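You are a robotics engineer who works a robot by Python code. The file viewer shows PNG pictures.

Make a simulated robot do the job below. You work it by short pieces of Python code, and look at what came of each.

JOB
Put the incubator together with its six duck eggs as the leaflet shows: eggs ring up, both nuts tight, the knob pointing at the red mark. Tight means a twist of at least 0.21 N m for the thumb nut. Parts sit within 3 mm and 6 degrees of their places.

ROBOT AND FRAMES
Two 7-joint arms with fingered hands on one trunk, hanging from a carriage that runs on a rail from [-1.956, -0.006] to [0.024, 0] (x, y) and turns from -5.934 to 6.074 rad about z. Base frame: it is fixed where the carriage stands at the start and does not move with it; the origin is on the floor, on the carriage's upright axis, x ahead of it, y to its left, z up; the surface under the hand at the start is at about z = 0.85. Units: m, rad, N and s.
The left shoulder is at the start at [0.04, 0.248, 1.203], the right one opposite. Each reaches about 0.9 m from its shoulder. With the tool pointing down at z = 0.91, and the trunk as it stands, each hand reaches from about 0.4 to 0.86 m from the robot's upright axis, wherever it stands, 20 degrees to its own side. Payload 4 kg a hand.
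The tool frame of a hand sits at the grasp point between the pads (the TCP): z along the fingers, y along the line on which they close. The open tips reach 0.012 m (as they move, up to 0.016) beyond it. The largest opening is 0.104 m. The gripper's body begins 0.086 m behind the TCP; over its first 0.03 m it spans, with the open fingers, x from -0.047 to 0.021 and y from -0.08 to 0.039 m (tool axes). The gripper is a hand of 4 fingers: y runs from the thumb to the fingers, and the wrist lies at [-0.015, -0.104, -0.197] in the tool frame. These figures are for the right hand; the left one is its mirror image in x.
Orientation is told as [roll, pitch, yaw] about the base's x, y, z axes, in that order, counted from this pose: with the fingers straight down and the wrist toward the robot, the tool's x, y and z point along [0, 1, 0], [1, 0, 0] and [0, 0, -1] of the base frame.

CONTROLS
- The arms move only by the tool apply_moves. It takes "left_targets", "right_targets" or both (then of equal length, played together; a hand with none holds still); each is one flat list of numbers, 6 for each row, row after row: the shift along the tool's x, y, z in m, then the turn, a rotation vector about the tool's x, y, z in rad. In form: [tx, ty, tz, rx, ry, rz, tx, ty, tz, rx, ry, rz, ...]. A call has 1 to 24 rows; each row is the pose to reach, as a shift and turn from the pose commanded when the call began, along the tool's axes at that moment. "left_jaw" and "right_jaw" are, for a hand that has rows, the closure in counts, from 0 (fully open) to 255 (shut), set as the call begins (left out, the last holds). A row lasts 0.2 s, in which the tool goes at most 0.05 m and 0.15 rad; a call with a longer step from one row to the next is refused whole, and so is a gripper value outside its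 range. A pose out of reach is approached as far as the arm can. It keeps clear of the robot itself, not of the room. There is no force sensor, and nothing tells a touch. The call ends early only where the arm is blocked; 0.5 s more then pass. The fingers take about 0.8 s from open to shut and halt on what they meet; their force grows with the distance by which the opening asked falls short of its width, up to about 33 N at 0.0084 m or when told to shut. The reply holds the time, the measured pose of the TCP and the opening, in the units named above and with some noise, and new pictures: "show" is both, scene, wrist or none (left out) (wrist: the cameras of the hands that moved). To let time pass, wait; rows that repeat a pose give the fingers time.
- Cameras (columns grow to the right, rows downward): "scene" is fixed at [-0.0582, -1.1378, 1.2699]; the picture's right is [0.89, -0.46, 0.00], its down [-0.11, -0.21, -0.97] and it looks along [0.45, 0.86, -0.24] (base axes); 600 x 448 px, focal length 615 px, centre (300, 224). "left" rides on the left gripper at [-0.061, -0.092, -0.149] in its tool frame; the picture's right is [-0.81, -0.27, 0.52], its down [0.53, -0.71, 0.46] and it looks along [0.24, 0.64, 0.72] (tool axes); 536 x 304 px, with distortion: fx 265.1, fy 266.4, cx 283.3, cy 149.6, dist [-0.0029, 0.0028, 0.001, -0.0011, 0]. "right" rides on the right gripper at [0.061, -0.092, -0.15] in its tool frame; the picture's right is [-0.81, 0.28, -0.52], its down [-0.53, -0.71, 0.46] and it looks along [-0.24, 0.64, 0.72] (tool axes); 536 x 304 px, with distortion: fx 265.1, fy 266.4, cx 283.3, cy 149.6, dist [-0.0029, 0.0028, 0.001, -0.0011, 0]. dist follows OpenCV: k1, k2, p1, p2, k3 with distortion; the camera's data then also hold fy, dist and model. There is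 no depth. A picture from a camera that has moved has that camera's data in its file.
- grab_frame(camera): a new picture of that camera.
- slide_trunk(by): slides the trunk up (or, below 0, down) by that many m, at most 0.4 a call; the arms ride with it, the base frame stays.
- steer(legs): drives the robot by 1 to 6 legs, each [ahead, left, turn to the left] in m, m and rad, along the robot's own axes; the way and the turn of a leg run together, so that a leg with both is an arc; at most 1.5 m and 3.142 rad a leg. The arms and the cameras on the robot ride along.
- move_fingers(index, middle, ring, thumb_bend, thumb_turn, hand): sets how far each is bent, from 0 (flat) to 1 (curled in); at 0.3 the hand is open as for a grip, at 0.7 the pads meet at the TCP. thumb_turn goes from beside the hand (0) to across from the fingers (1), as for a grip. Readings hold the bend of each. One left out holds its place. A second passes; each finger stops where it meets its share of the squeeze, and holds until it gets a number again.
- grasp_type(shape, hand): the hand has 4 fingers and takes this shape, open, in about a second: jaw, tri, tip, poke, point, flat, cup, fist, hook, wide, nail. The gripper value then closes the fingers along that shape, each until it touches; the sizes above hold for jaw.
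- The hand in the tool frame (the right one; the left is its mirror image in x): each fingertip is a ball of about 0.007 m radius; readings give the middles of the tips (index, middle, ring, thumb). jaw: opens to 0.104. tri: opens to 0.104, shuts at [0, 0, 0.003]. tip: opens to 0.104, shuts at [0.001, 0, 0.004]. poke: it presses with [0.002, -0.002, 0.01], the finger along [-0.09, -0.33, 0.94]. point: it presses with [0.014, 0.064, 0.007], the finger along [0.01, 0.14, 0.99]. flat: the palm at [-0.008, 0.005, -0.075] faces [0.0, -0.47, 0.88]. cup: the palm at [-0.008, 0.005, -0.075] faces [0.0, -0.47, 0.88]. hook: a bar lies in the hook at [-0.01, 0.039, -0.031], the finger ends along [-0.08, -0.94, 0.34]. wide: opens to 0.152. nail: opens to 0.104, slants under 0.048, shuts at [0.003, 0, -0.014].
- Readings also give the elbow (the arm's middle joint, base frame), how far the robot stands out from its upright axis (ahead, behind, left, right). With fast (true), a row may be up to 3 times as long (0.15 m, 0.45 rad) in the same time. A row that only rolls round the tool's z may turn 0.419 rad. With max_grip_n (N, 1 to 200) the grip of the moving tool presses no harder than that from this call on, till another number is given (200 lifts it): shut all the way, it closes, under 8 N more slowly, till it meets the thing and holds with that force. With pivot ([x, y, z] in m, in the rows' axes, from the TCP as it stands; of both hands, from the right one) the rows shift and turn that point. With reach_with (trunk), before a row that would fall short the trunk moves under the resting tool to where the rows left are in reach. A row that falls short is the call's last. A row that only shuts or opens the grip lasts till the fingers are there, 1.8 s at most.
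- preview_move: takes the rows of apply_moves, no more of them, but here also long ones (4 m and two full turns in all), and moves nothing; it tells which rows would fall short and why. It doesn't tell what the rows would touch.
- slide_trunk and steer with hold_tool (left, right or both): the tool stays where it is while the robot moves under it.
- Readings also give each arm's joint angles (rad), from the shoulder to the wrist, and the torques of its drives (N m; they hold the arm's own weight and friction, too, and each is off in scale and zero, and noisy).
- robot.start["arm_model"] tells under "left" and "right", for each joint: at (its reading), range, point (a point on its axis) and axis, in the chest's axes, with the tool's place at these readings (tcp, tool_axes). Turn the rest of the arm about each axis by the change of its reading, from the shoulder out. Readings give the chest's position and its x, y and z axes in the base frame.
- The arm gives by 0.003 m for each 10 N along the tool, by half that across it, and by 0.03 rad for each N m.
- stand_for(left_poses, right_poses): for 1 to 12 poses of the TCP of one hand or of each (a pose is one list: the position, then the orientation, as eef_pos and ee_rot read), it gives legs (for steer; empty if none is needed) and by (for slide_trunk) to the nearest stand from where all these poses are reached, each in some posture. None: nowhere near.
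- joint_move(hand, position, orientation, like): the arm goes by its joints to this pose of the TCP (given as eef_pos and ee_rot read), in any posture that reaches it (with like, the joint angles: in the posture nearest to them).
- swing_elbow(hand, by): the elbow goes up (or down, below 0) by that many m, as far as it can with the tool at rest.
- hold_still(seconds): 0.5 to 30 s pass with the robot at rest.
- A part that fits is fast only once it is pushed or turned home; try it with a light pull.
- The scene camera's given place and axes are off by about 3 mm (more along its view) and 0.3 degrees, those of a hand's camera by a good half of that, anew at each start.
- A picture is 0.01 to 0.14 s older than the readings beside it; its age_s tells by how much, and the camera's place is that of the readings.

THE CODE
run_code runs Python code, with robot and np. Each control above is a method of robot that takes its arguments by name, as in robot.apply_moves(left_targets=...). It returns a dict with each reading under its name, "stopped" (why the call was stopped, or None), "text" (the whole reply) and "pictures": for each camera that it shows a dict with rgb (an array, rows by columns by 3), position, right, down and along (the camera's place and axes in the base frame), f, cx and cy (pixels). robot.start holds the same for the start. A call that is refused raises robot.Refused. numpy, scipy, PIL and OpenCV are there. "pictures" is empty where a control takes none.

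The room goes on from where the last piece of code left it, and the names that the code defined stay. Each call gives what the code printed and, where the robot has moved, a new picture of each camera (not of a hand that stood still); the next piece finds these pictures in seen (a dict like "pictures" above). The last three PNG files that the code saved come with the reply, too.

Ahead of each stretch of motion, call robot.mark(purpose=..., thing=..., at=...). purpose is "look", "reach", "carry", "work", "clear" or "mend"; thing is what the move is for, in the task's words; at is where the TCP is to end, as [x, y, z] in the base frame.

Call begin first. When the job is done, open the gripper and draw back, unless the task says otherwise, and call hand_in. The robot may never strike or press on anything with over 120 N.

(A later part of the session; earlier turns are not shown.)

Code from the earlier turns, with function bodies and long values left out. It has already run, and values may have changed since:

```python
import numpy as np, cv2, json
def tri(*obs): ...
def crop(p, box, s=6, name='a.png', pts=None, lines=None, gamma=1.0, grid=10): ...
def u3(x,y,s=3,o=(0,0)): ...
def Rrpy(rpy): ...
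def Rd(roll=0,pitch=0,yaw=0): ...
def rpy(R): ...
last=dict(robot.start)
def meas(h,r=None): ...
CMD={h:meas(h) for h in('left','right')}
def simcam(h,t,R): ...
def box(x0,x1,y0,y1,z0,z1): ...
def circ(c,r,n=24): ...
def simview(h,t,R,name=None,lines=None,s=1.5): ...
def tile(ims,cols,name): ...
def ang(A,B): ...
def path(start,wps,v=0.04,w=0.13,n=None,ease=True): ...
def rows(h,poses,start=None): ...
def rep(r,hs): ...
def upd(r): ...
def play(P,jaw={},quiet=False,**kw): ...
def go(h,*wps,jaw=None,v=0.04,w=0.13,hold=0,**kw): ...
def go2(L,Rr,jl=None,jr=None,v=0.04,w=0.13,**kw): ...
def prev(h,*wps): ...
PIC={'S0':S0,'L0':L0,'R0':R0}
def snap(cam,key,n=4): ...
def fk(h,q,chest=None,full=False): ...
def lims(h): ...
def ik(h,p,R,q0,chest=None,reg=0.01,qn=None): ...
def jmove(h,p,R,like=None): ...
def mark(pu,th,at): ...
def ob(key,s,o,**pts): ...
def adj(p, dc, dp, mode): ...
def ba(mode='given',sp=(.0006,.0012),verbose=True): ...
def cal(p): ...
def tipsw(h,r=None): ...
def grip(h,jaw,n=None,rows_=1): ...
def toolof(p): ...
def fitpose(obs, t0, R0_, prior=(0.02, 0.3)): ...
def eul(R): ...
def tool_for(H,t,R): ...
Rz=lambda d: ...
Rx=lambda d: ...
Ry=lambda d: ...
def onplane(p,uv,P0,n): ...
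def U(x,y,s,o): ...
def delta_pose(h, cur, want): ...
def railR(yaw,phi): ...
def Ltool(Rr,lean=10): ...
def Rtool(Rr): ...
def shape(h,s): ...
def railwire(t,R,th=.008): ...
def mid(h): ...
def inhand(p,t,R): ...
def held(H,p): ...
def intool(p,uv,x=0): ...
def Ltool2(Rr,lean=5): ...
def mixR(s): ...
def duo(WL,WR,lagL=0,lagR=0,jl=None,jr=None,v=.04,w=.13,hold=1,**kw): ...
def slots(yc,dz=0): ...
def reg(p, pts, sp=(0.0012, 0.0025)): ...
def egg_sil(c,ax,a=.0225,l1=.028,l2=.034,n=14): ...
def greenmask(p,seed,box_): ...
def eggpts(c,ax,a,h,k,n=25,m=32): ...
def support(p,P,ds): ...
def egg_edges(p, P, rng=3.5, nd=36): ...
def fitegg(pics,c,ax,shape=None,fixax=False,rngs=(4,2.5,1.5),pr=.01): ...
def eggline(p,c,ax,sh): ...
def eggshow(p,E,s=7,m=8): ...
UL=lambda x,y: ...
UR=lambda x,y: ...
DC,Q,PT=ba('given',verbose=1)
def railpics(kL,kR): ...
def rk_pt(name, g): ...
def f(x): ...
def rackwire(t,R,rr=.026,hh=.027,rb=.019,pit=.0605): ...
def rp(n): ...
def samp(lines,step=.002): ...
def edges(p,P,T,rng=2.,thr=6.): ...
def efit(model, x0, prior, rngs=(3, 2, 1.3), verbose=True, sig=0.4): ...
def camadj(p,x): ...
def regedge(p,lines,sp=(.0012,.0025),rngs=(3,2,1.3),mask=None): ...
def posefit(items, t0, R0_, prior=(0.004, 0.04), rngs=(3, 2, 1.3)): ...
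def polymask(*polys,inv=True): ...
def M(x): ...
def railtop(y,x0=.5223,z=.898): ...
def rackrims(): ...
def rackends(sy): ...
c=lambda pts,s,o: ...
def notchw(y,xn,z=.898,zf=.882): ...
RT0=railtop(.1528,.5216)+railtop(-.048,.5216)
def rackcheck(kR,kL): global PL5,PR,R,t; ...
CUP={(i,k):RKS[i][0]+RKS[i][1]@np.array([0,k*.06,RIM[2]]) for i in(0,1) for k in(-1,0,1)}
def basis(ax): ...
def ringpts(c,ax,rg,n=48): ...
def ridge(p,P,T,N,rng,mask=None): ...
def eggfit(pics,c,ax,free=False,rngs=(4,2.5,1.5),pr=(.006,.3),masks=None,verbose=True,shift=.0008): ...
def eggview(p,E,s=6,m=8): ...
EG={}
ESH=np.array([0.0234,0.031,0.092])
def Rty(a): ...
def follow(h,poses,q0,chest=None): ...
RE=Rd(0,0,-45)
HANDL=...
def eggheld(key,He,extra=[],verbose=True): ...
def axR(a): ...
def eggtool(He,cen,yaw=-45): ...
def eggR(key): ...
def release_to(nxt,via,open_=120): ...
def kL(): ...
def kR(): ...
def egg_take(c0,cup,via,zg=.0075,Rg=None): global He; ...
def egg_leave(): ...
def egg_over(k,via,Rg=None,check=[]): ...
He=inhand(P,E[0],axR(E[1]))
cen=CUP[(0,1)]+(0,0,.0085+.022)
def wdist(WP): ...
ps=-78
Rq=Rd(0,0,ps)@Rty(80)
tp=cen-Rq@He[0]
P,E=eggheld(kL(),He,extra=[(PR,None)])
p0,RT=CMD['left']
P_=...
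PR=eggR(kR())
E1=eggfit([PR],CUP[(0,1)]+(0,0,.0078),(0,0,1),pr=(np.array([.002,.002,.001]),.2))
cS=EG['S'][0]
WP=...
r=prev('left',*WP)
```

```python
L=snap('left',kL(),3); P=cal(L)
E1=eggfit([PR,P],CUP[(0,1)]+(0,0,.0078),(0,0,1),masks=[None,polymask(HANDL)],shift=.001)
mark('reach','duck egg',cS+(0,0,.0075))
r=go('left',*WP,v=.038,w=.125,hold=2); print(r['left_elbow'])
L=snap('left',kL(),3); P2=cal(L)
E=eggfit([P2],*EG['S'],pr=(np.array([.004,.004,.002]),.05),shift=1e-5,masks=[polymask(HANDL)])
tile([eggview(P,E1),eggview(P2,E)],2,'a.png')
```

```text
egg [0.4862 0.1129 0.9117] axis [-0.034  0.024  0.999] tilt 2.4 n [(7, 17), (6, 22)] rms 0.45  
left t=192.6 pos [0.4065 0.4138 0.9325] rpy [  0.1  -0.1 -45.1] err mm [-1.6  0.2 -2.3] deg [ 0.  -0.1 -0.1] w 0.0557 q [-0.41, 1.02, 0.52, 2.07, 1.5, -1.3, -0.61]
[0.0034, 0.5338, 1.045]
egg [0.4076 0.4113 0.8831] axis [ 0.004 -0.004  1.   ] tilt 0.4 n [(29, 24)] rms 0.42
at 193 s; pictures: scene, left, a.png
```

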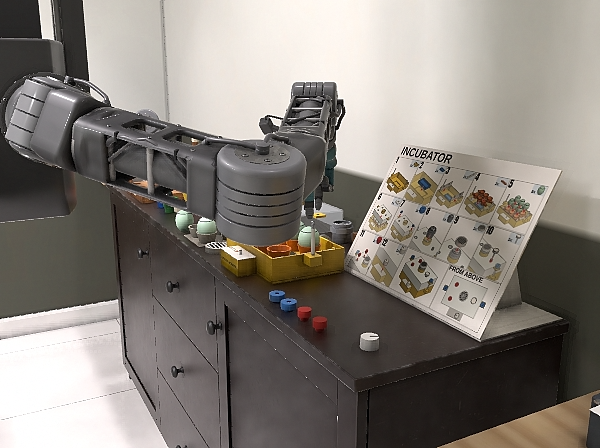

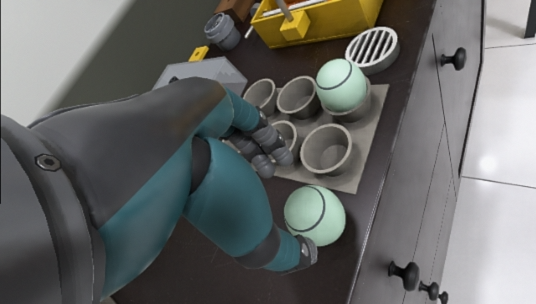

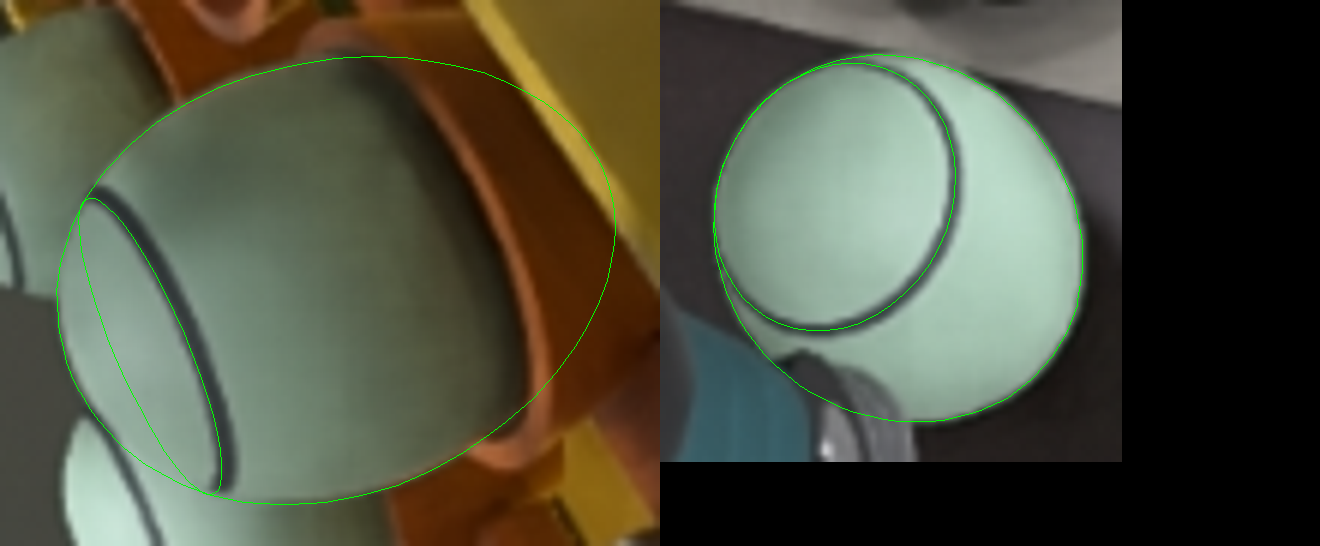

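```python
tt,_=toolof(P2); d=E[0]-tt; print('egg - tool',d, 'meas',meas('left')[0])
p0,RT=CMD['left']; cS2=np.array([p0[0]+d[0]*.7-.0003,p0[1]+d[1]*.8+.0003,0.8825]); print(cS2)
r=go('left',(cS2+(0,0,.035),RE),(cS2+(0,0,.0085),RE),v=.016,hold=1)
L=snap('left',kL(),3); P=cal(L)
E=eggfit([P],*E,pr=(np.array([.003,.003,.001]),.02),shift=1e-5,masks=[polymask(HANDL)])
print('egg in tool',inhand(P,E[0],axR(E[1]))[0],last['left_fingertips'])
eggview(P,E,7,25).save('a.png')
```

```text
egg - tool [ 0.0023 -0.0025 -0.0482] meas [0.4065 0.4138 0.9325]
[0.4094 0.4118 0.8825]
left t=193.9 pos [0.41   0.4127 0.8903] rpy [  0.1   0.1 -45.1] err mm [ 0.6  0.9 -0.7] deg [ 0.1 -0.  -0.1] w 0.0557 q [-0.42, 1.0, 0.44, 2.02, 1.46, -1.22, -0.66]
egg [0.4088 0.4127 0.883 ] axis [ 0.007 -0.002  1.   ] tilt 0.4 n [(14, 18)] rms 0.25  
egg in tool [-0.0013  0.0012  0.0062] [[-0.009, 0.0353, 0.0033], [0.0088, 0.035, 0.0042], [0.0247, -0.007, -0.0564], [-0.0007, -0.0367, 0.0029]]
at 194 s; pictures: scene, left, a.png
```

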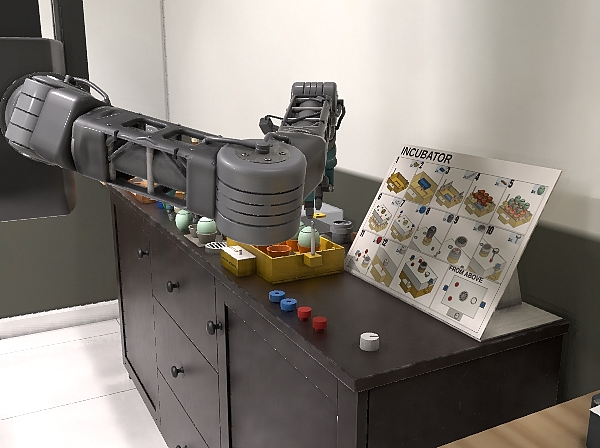

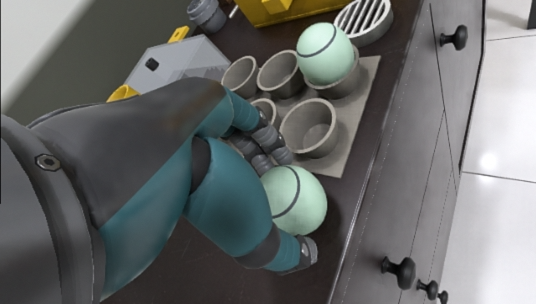

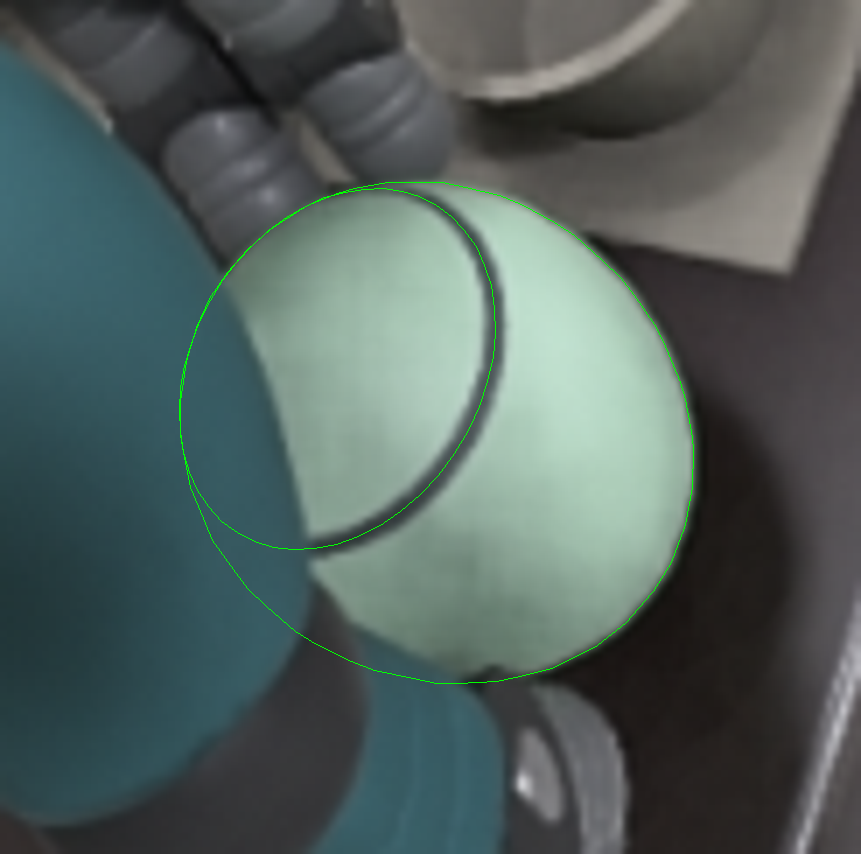

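```python
def egg_carry(c0,cup,via,zg=.0075):
    global He
    grip('left',255,6)
    L=snap('left',kL(),1); He=(np.array([-.001,.001,.0068]),Rx(180))
    assert .036<last['left_width']<.049
    mark('carry','duck egg',CUP[cup]+(0,0,.015))
    p0=CMD['left'][0]
    go('left',(p0+(0,0,.012),RE),(p0+(0,0,.047),RE),v=.022,quiet=True)
    P,E=eggheld(kL(),He); He=inhand(P,E[0],axR(E[1])); print('in hand',He[0],last['left_fingertips'])
    im=eggview(P,E)
    assert np.degrees(np.arccos(E[1][2]))<3.5 and np.linalg.norm(He[0][:2])<.004
    tp=CUP[cup]+(0,0,.0085+zg-.001)
    go('left',*[(v_,RE) for v_ in via],(tp+(0,0,.06),RE),(tp+(0,0,.025),RE),v=.038,quiet=True)
    go('left',(tp,RE),v=.012,hold=2)
    PR=eggR(kR()); P,E=eggheld(kL(),He,extra=[(PR,None)]); print('cup',CUP[cup])
    tile([im,eggview(P,E),eggview(PR,E,10,14)],3,'a.png')
egg_carry(cS2,(0,0),[(0.42,0.38,0.985),(0.455,0.21,1.008),(0.478,0.075,1.003)])
```

```text
left t=195.0 pos [0.4097 0.4126 0.8904] rpy [  0.1   0.1 -45.1] err mm [ 0.3  0.8 -0.6] deg [ 0.1 -0.  -0.1] w 0.0403 q [-0.42, 1.0, 0.44, 2.03, 1.46, -1.22, -0.66]
tips [[-0.0091, 0.0278, 0.0032], [0.0088, 0.0264, 0.0043], [0.0249, -0.0069, -0.0575], [-0.0002, -0.0295, 0.0034]] [0.55, 0.55, 0.96, 0.54, 1.0]
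egg [0.4072 0.4123 0.9308] axis [0.014 0.005 1.   ] tilt 0.9 n [(13, 18)] rms 0.24  
in hand [-0.0008  0.0001  0.0062] [[-0.0082, 0.0261, 0.0041], [0.0088, 0.0264, 0.0043], [0.0254, -0.0056, -0.0645], [-0.0002, -0.0295, 0.0034]]
left t=200.7 pos [0.485  0.0528 0.92  ] rpy [  0.2  -0.2 -45.1] err mm [-0.1  1.4  0.6] deg [-0.  -0.2 -0.1] w 0.0394 q [0.69, 0.6, -0.84, 2.04, 0.81, -1.34, 0.25]
egg [0.4839 0.0521 0.9127] axis [0.002 0.016 1.   ] tilt 0.9 n [(14, 17), (6, 26)] rms 0.41  
cup [0.4851 0.0514 0.9044]
at 201 s; pictures: scene, left
```

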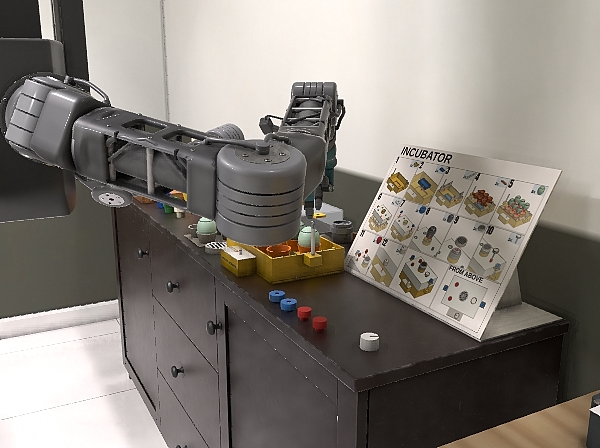

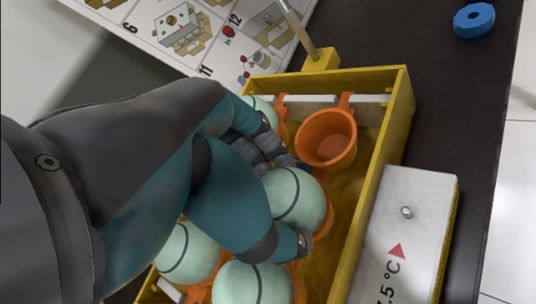

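```python
def stud(c,z0=.906,z1=.977): return [circ((c[0],c[1],z1),.004,12),circ((c[0],c[1],z0),.004,12),[(c[0],c[1],z0),(c[0],c[1],z1)]]
SL=np.array([.5220,.1925]); SR=np.array([.5228,-.088])
WL_=box(.437,.607,-.0725,.177,.85,.9055)+stud(SL)+stud(SR)+box(.437,.607,-.0725,.177,.93,.985)+[circ((*SR,.985),.015,4),circ((*SL,.985),.015,4)]
ims=[simview('right',np.array(p_),Rd(0,0,y_),None,lines=WL_,s=1.7) for p_,y_ in[((0.47,-0.21,1.0),45),((0.49,-0.22,0.99),60),((0.47,-0.21,0.97),45)]]
ims+=[simview('left',np.array((0.522,0.052,1.0)),Rd(0,0,y_),None,lines=WL_,s=1.7) for y_ in(0,-15,15)]
tile(ims,2,'a.png')
```

```text
at 201 s; pictures: a.png
```

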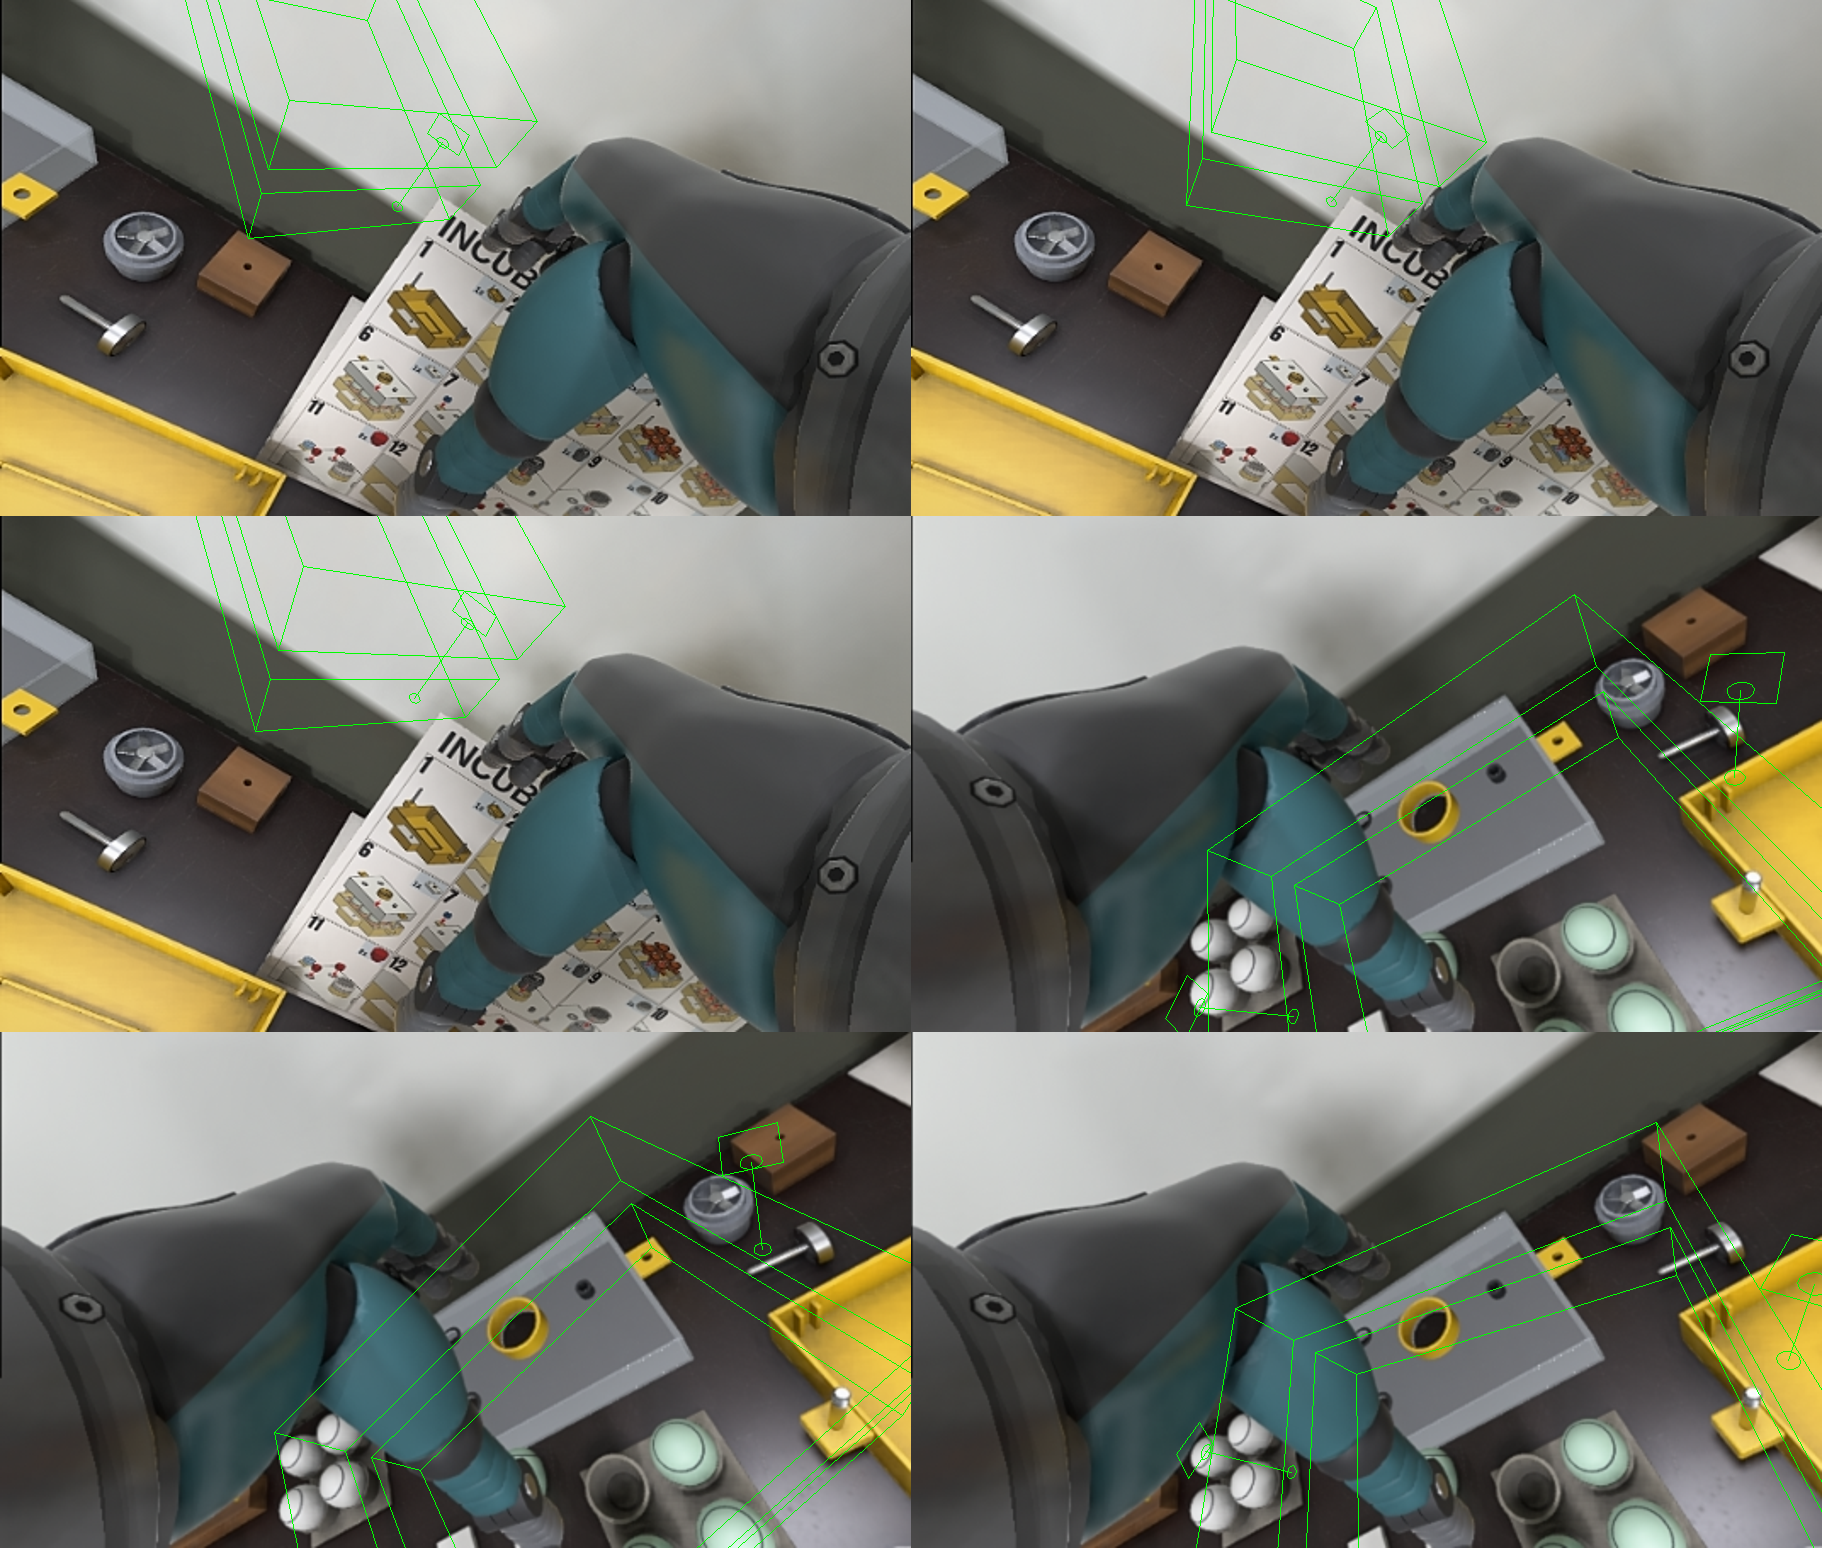

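```python
egg_leave()
PR=eggR(kR()); L=snap('left',kL(),3); P=regedge(L,railtop(-.048,.5216),mask=polymask(HANDL))
for cu in[(0,0),(0,1)]: eggfit([PR,P],CUP[cu]+(0,0,.0078),(0,0,1),rngs=(3,2,1.2),masks=[None,polymask(HANDL)])
cA=EG['A'][0]; mark('reach','duck egg',cA+(0,0,.0075))
r=duo([((0.455,0.17,0.998),RE),((0.43,0.27,0.975),RE),(cA+(0,0,.052),RE)],[((0.46,-0.20,1.005),Rd(0,0,40))],hold=2)
L=snap('left',kL(),3); P2=cal(L)
E=eggfit([P2],*EG['A'],pr=(np.array([.004,.004,.0005]),.05),shift=1e-5,masks=[polymask(HANDL)])
Rr=snap('right',kR(),6); PRo=regedge(Rr,RT0,mask=polymask([(255,140),(300,125),(536,100),(536,304),(240,304),(270,175),(255,165)]))
crop(PRo,(100,0,340,160),7,'a.png',grid=0,gamma=.8,lines=RT0+stud(SR)+box(.437,.607,-.0725,.177,.85,.9055))
```

```text
n [(162, 162, 0.12)]
sd [0.0007 0.0006 0.0009 0.0019 0.0021 0.0019]
reg [-0.4 -0.1 -0.7  0.6 -0.7 -0. ]
egg [0.4842 0.0528 0.9133] axis [0.026 0.024 0.999] tilt 2.1 n [(13, 25), (29, 28)] rms 0.41  
egg [0.4862 0.1125 0.912 ] axis [-0.023  0.036  0.999] tilt 2.5 n [(5, 24), (9, 10)] rms 0.28  
left t=204.9 pos [0.4245 0.2872 0.939 ] rpy [  0.2  -0.2 -45.1] err mm [-1.5  0.4 -0.4] deg [-0.  -0.2 -0.1] w 0.055 q [0.02, 1.45, -0.18, 2.24, 1.46, -0.88, -0.13]
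right t=204.9 pos [ 0.4594 -0.1991  1.0038] rpy [ 0.1  0.2 40. ] err mm [-0.6  0.9 -1.2] deg [-0.   0.2  0. ] w 0.0548 q [1.08, 1.23, -1.03, 2.24, 1.31, -1.1, 0.29]
egg [0.4262 0.2872 0.8876] axis [0.    0.001 1.   ] tilt 0.1 n [(26, 21)] rms 0.37  
n [(157, 324, 0.26)]
sd [0.0008 0.0007 0.001  0.0019 0.002  0.0021]
reg [-0.1  0.  -1.2  0.5  0.1  0.3]
at 205 s; pictures: scene, right, left, a.png
```

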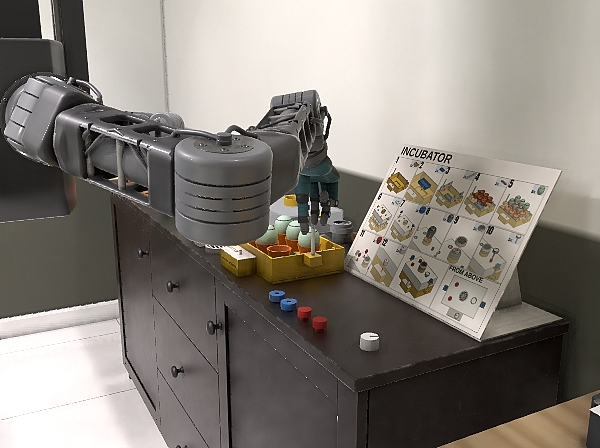

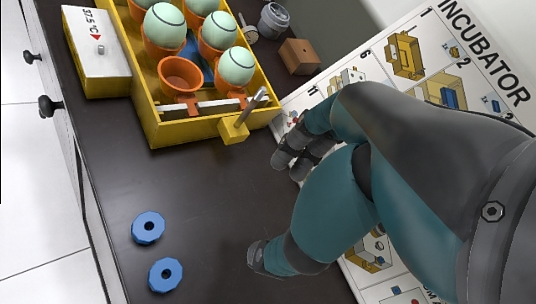

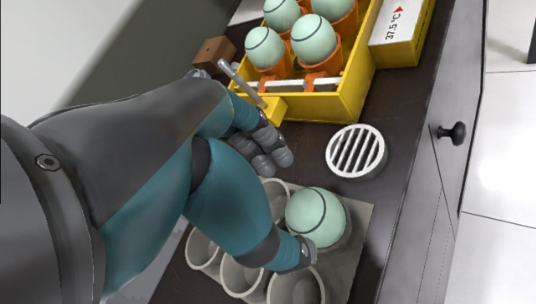

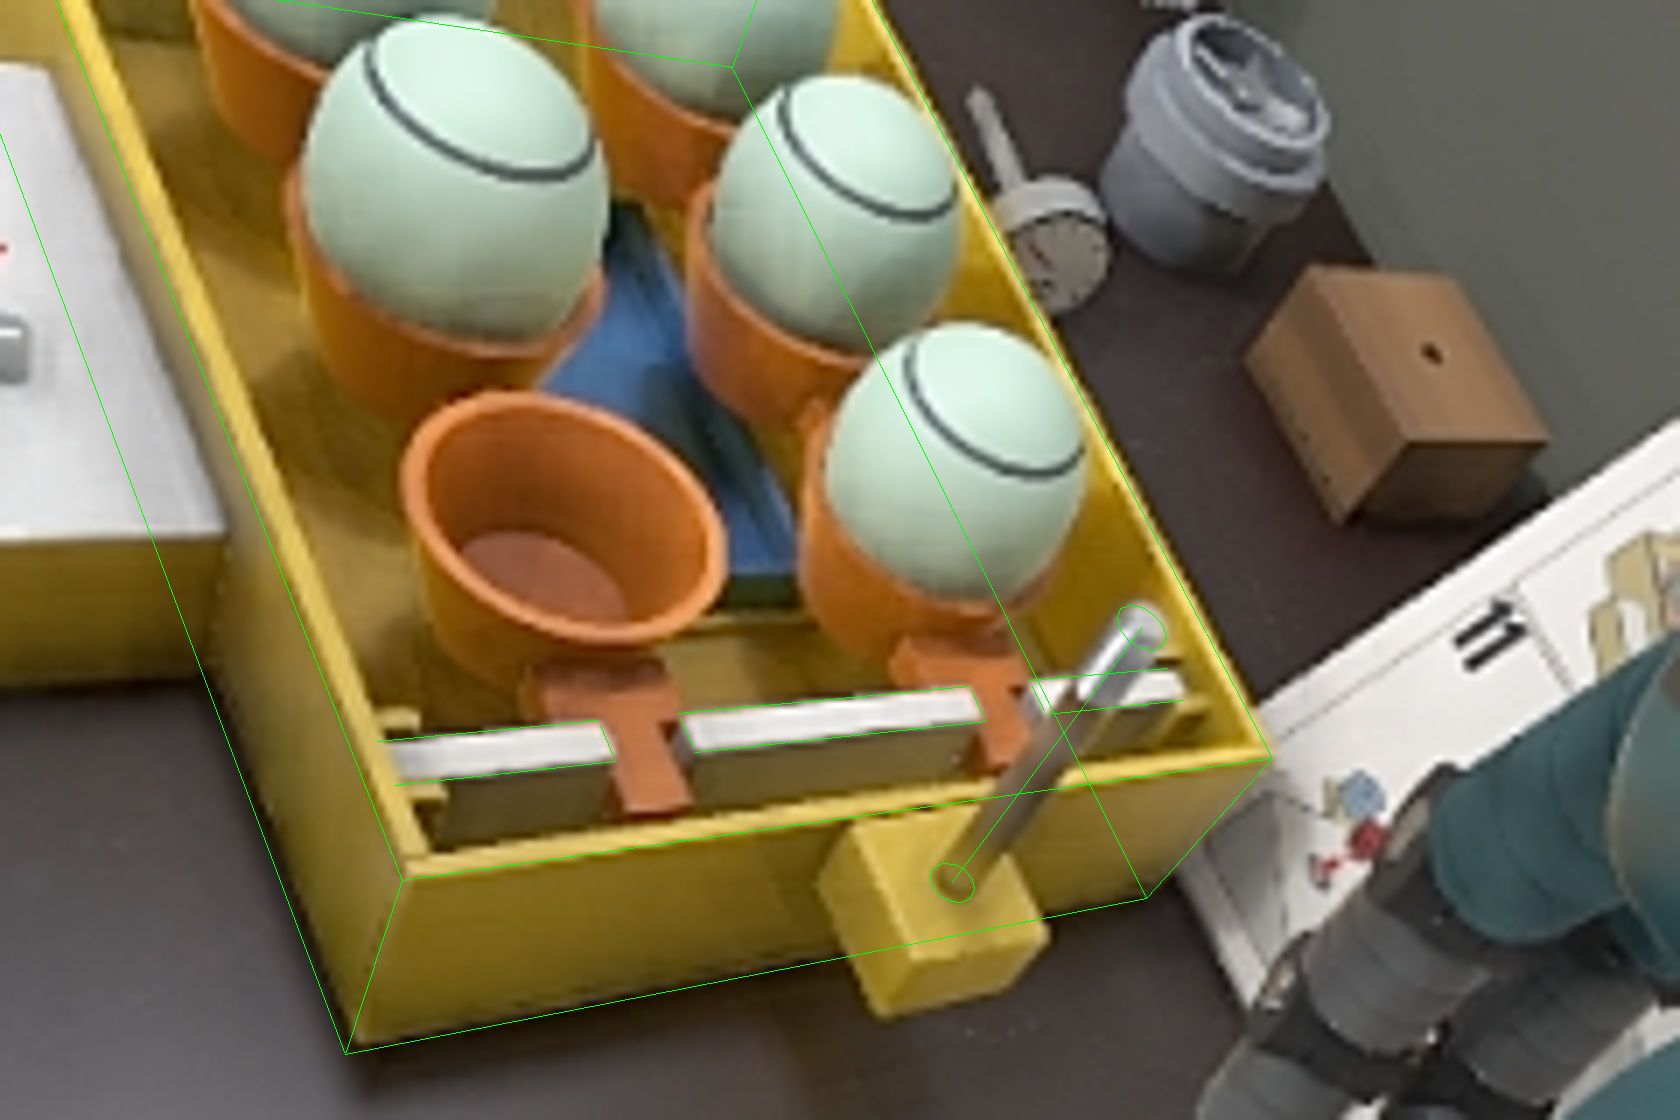

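```python
c0=np.array([.4266,.287,.8872])
go('left',(c0+(0,0,.03),RE),(c0+(0,0,.0075),RE),v=.018,hold=1)
egg_carry(c0,(0,-1),[(0.432,0.26,0.99),(0.455,0.16,1.008),(0.478,0.015,1.003)])
```

```text
left t=206.2 pos [0.4265 0.2882 0.8949] rpy [  0.2  -0.1 -45.1] err mm [-0.1  1.2  0.2] deg [ 0.1 -0.2 -0.1] w 0.055 q [0.0, 1.36, -0.25, 2.2, 1.35, -0.85, -0.17]
left t=207.3 pos [0.4263 0.2882 0.8947] rpy [  0.2  -0.1 -45.1] err mm [-0.3  1.2  0. ] deg [ 0.1 -0.2 -0.1] w 0.0422 q [0.0, 1.36, -0.25, 2.2, 1.35, -0.85, -0.17]
tips [[-0.0092, 0.0274, 0.0042], [0.0093, 0.027, 0.0044], [0.0252, -0.0067, -0.0577], [0.0009, -0.0297, 0.0016]] [0.54, 0.55, 0.97, 0.52, 1.0]
egg [0.4266 0.287  0.9345] axis [-0.023 -0.01   1.   ] tilt 1.4 n [(13, 18)] rms 0.27  
in hand [-0.0014  0.0008  0.0061] [[-0.0075, 0.0271, 0.0044], [0.0085, 0.0266, 0.0037], [0.0246, -0.0054, -0.0654], [-0.0005, -0.0287, 0.0027]]
left t=212.4 pos [ 0.4863 -0.0071  0.9193] rpy [  0.2  -0.1 -45.1] err mm [ 1.1  1.5 -0.1] deg [ 0.1 -0.2 -0.1] w 0.0409 q [0.77, 0.45, -0.95, 1.96, 0.73, -1.36, 0.34]
egg [ 0.4848 -0.0077  0.9121] axis [-0.039 -0.006  0.999] tilt 2.3 n [(11, 19), (14, 26)] rms 0.53  
cup [ 0.4852 -0.0086  0.9044]
at 212 s; pictures: scene, left
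```

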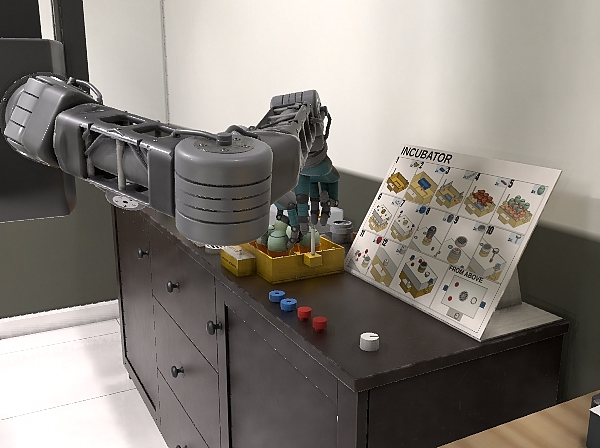

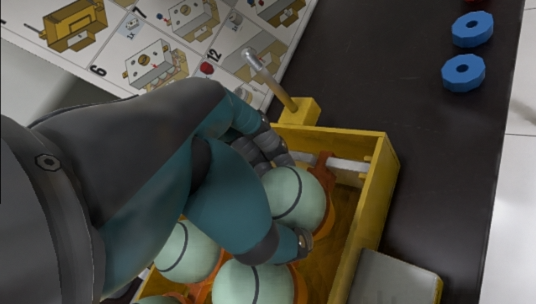

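```python
egg_leave()
mark('reach','lid',[0.7105,0.3625,0.92])
r=go('left',((0.555,0.15,1.02),Rd(0,0,-30)),hold=2,jaw=92)
PR=eggR(kR()); L=snap('left',kL(),5); P=regedge(L,railtop(-.048,.5216)[0:2]+railtop(.1528,.5216)[0:4],mask=polymask(HANDL)); PEgg=P
ims=[];EF={}
for cu in CUP:
    EF[cu]=eggfit([PR,P],CUP[cu]+(0,0,.0078),(0,0,1),rngs=(3,2,1.2),masks=[None,polymask(HANDL)]); print('  off mm',((EF[cu][0]-CUP[cu])*1000).round(1))
crop(P,(260,20,536,304),5,'a.png',grid=0,gamma=.9)
```

```text
left t=216.4 pos [0.5564 0.1505 1.0201] rpy [ -0.1  -0.3 -30.2] err mm [1.4 0.5 0.1] deg [-0.2 -0.2 -0.2] w 0.0651 q [0.86, 0.68, -0.65, 1.94, 0.94, -1.49, 0.31]
n [(67, 126, 0.08)]
sd [0.0009 0.0008 0.001  0.0022 0.0024 0.0022]
reg [ 0.4 -1.1 -0.1  1.2  0.7 -0.7]
egg [ 0.4854 -0.0069  0.9121] axis [-0.003 -0.013  1.   ] tilt 0.8 n [(22, 24), (15, 28)] rms 0.50  
  off mm [0.2 1.8 7.7]
egg [0.4846 0.0531 0.9128] axis [0.029 0.008 1.   ] tilt 1.7 n [(8, 23), (28, 33)] rms 0.46  
  off mm [-0.5  1.7  8.5]
egg [0.4863 0.1127 0.9133] axis [-0.026  0.021  0.999] tilt 1.9 n [(1, 0), (31, 48)] rms 0.52  
  off mm [1.2 1.3 8.9]
egg [ 0.5575 -0.007   0.9122] axis [ 0. -0.  1.] tilt 0.0 n [(8, 25), (19, 26)] rms 0.43  
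  off mm [-1.  -0.   7.9]
egg [0.5589 0.0542 0.912 ] axis [-0.008 -0.005  1.   ] tilt 0.5 n [(5, 25), (19, 27)] rms 0.39  
  off mm [0.4 1.2 7.6]
egg [0.5566 0.1143 0.9128] axis [ 0.006 -0.004  1.   ] tilt 0.4 n [(0, 0), (18, 29)] rms 0.25  
  off mm [-1.9  1.3  8.4]
at 216 s; pictures: scene, left, a.png
```

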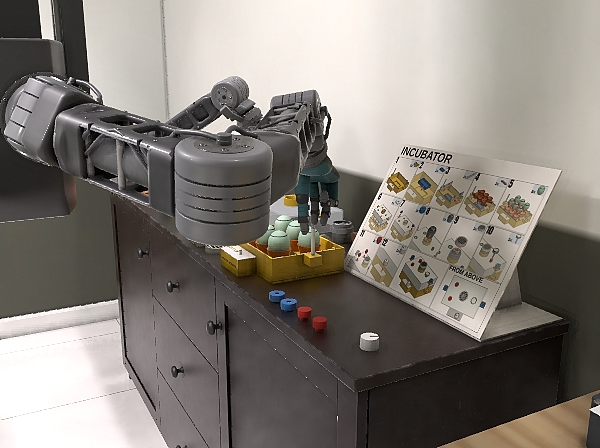

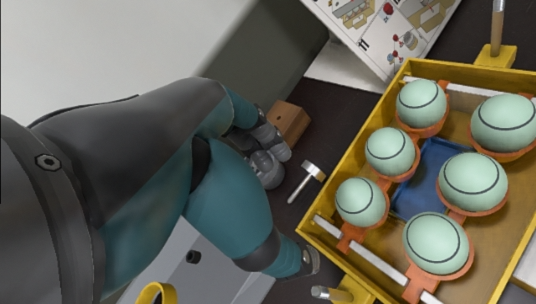

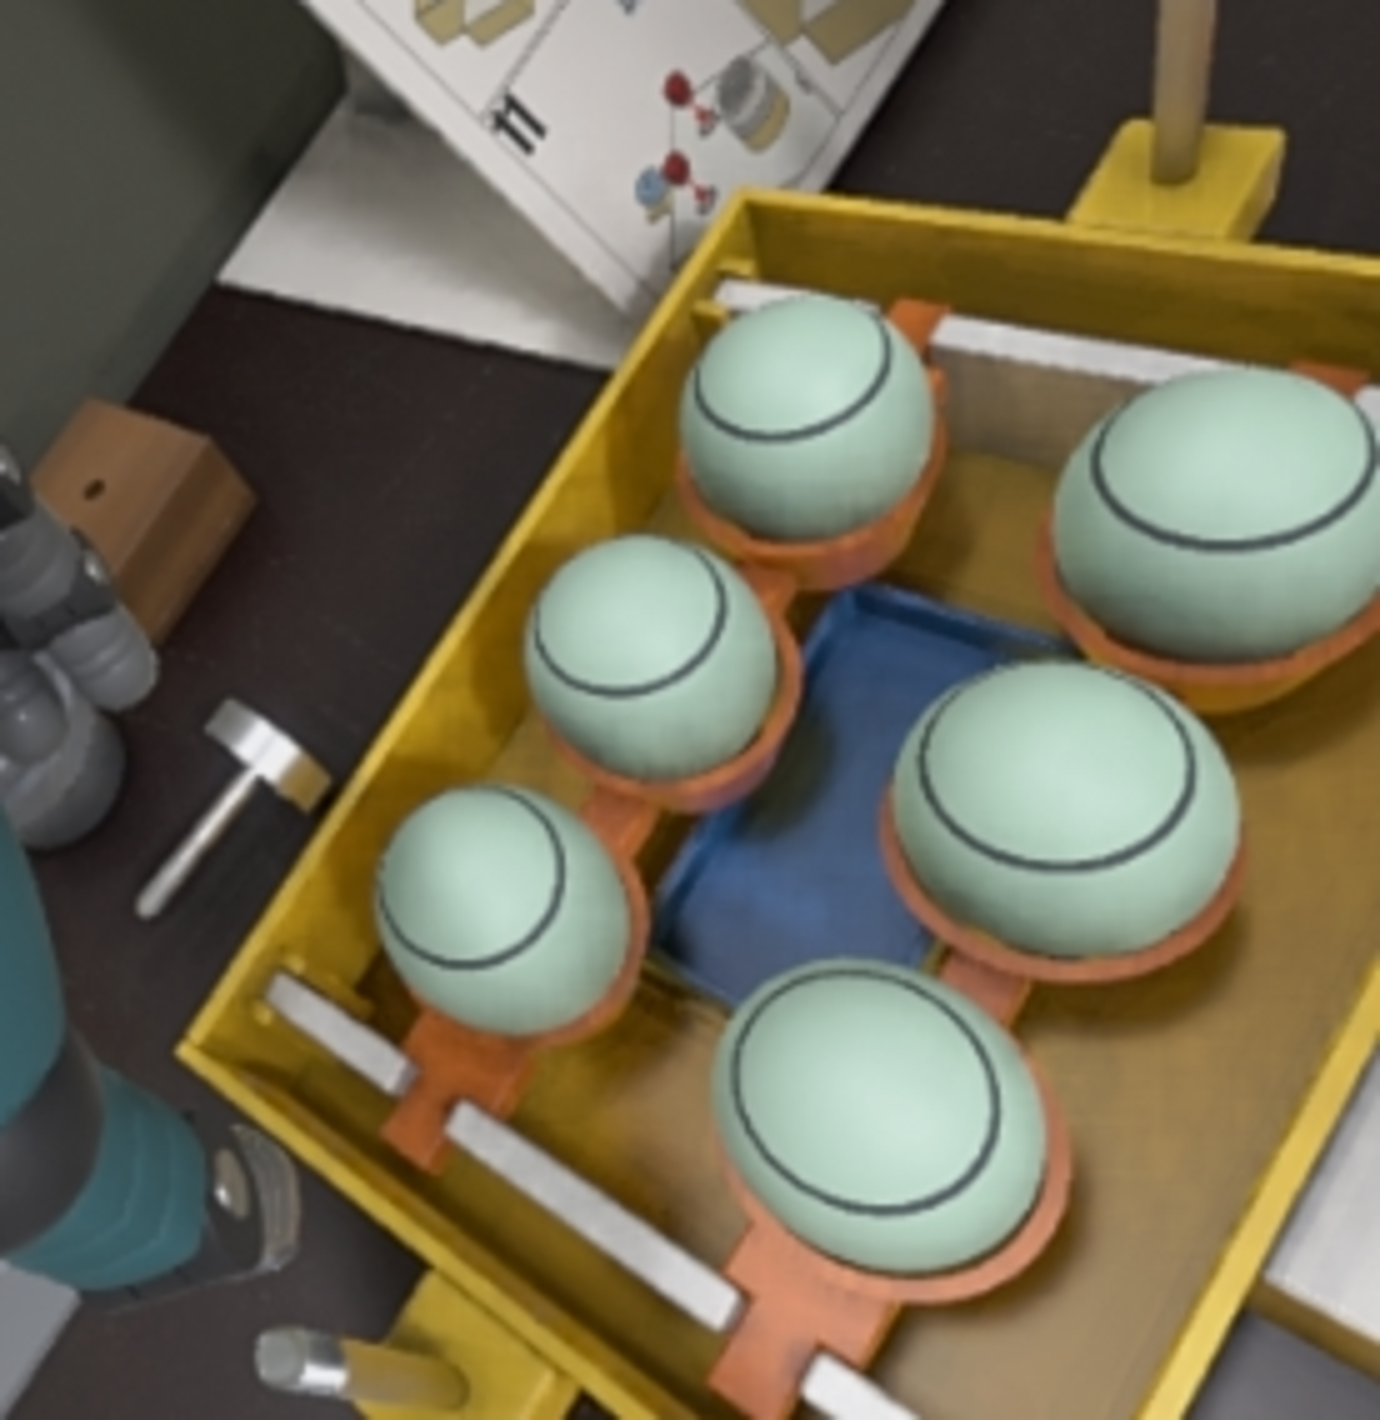

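```python
def rect(a,b,z,c=(0,0)): return [(c[0]-a,c[1]-b,z),(c[0]+a,c[1]-b,z),(c[0]+a,c[1]+b,z),(c[0]-a,c[1]+b,z),(c[0]-a,c[1]-b,z)]
LG=dict(a=.0853,b=.125,H=.055,ro=.027,ri=.024,hc=.077,ty=.1405,tr=.0055,tz=.055,tw=.015,te=.156,gy=-.077,gr=.006,gz=.068,px=.036,py=.08,pr=.008)
def lidwire(t,R,g=None,parts='box col tab grom plug'):
    g=g or LG; L=[]
    if 'box' in parts: L+=[rect(g['a'],g['b'],0),rect(g['a'],g['b'],g['H'])]+[[(sx*g['a'],sy*g['b'],0),(sx*g['a'],sy*g['b'],g['H'])] for sx in(1,-1) for sy in(1,-1)]
    if 'col' in parts: L+=[circ((0,0,g['hc']),g['ro'],36),circ((0,0,g['hc']),g['ri'],36),circ((0,0,g['H']),g['ro'],36)]
    if 'tab' in parts:
        for sy in(1,-1): L+=[circ((0,sy*g['ty'],g['tz']),g['tr'],20),[(-g['tw'],sy*g['b'],g['tz']),(-g['tw'],sy*g['te'],g['tz']),(g['tw'],sy*g['te'],g['tz']),(g['tw'],sy*g['b'],g['tz'])]]
    if 'grom' in parts: L+=[circ((0,g['gy'],g['gz']),g['gr'],20)]
    if 'plug' in parts: L+=[circ((sx*g['px'],g['py'],g['H']),g['pr'],20) for sx in(1,-1)]
    return [[t+R@np.array(q) for q in l] for l in L]
LID=(np.array([.7118,.3628,.85]),Rz(-.3))
crop(Q['L0'],(240,90,420,260),8,'a.png',grid=0,lines=lidwire(*LID))
crop(Q['L1'],(260,0,450,150),8,'b.png',grid=0,lines=lidwire(*LID))
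R43=cal(PIC['R43']); R50=cal(PIC['R50'])
tile([crop(R43,(60,0,210,80),8,None,grid=0,lines=lidwire(*LID)),crop(R50,(230,0,340,65),11,None,grid=0,lines=lidwire(*LID))],1,'c.png')
```

```text
at 216 s; pictures: a.png, b.png, c.png
```

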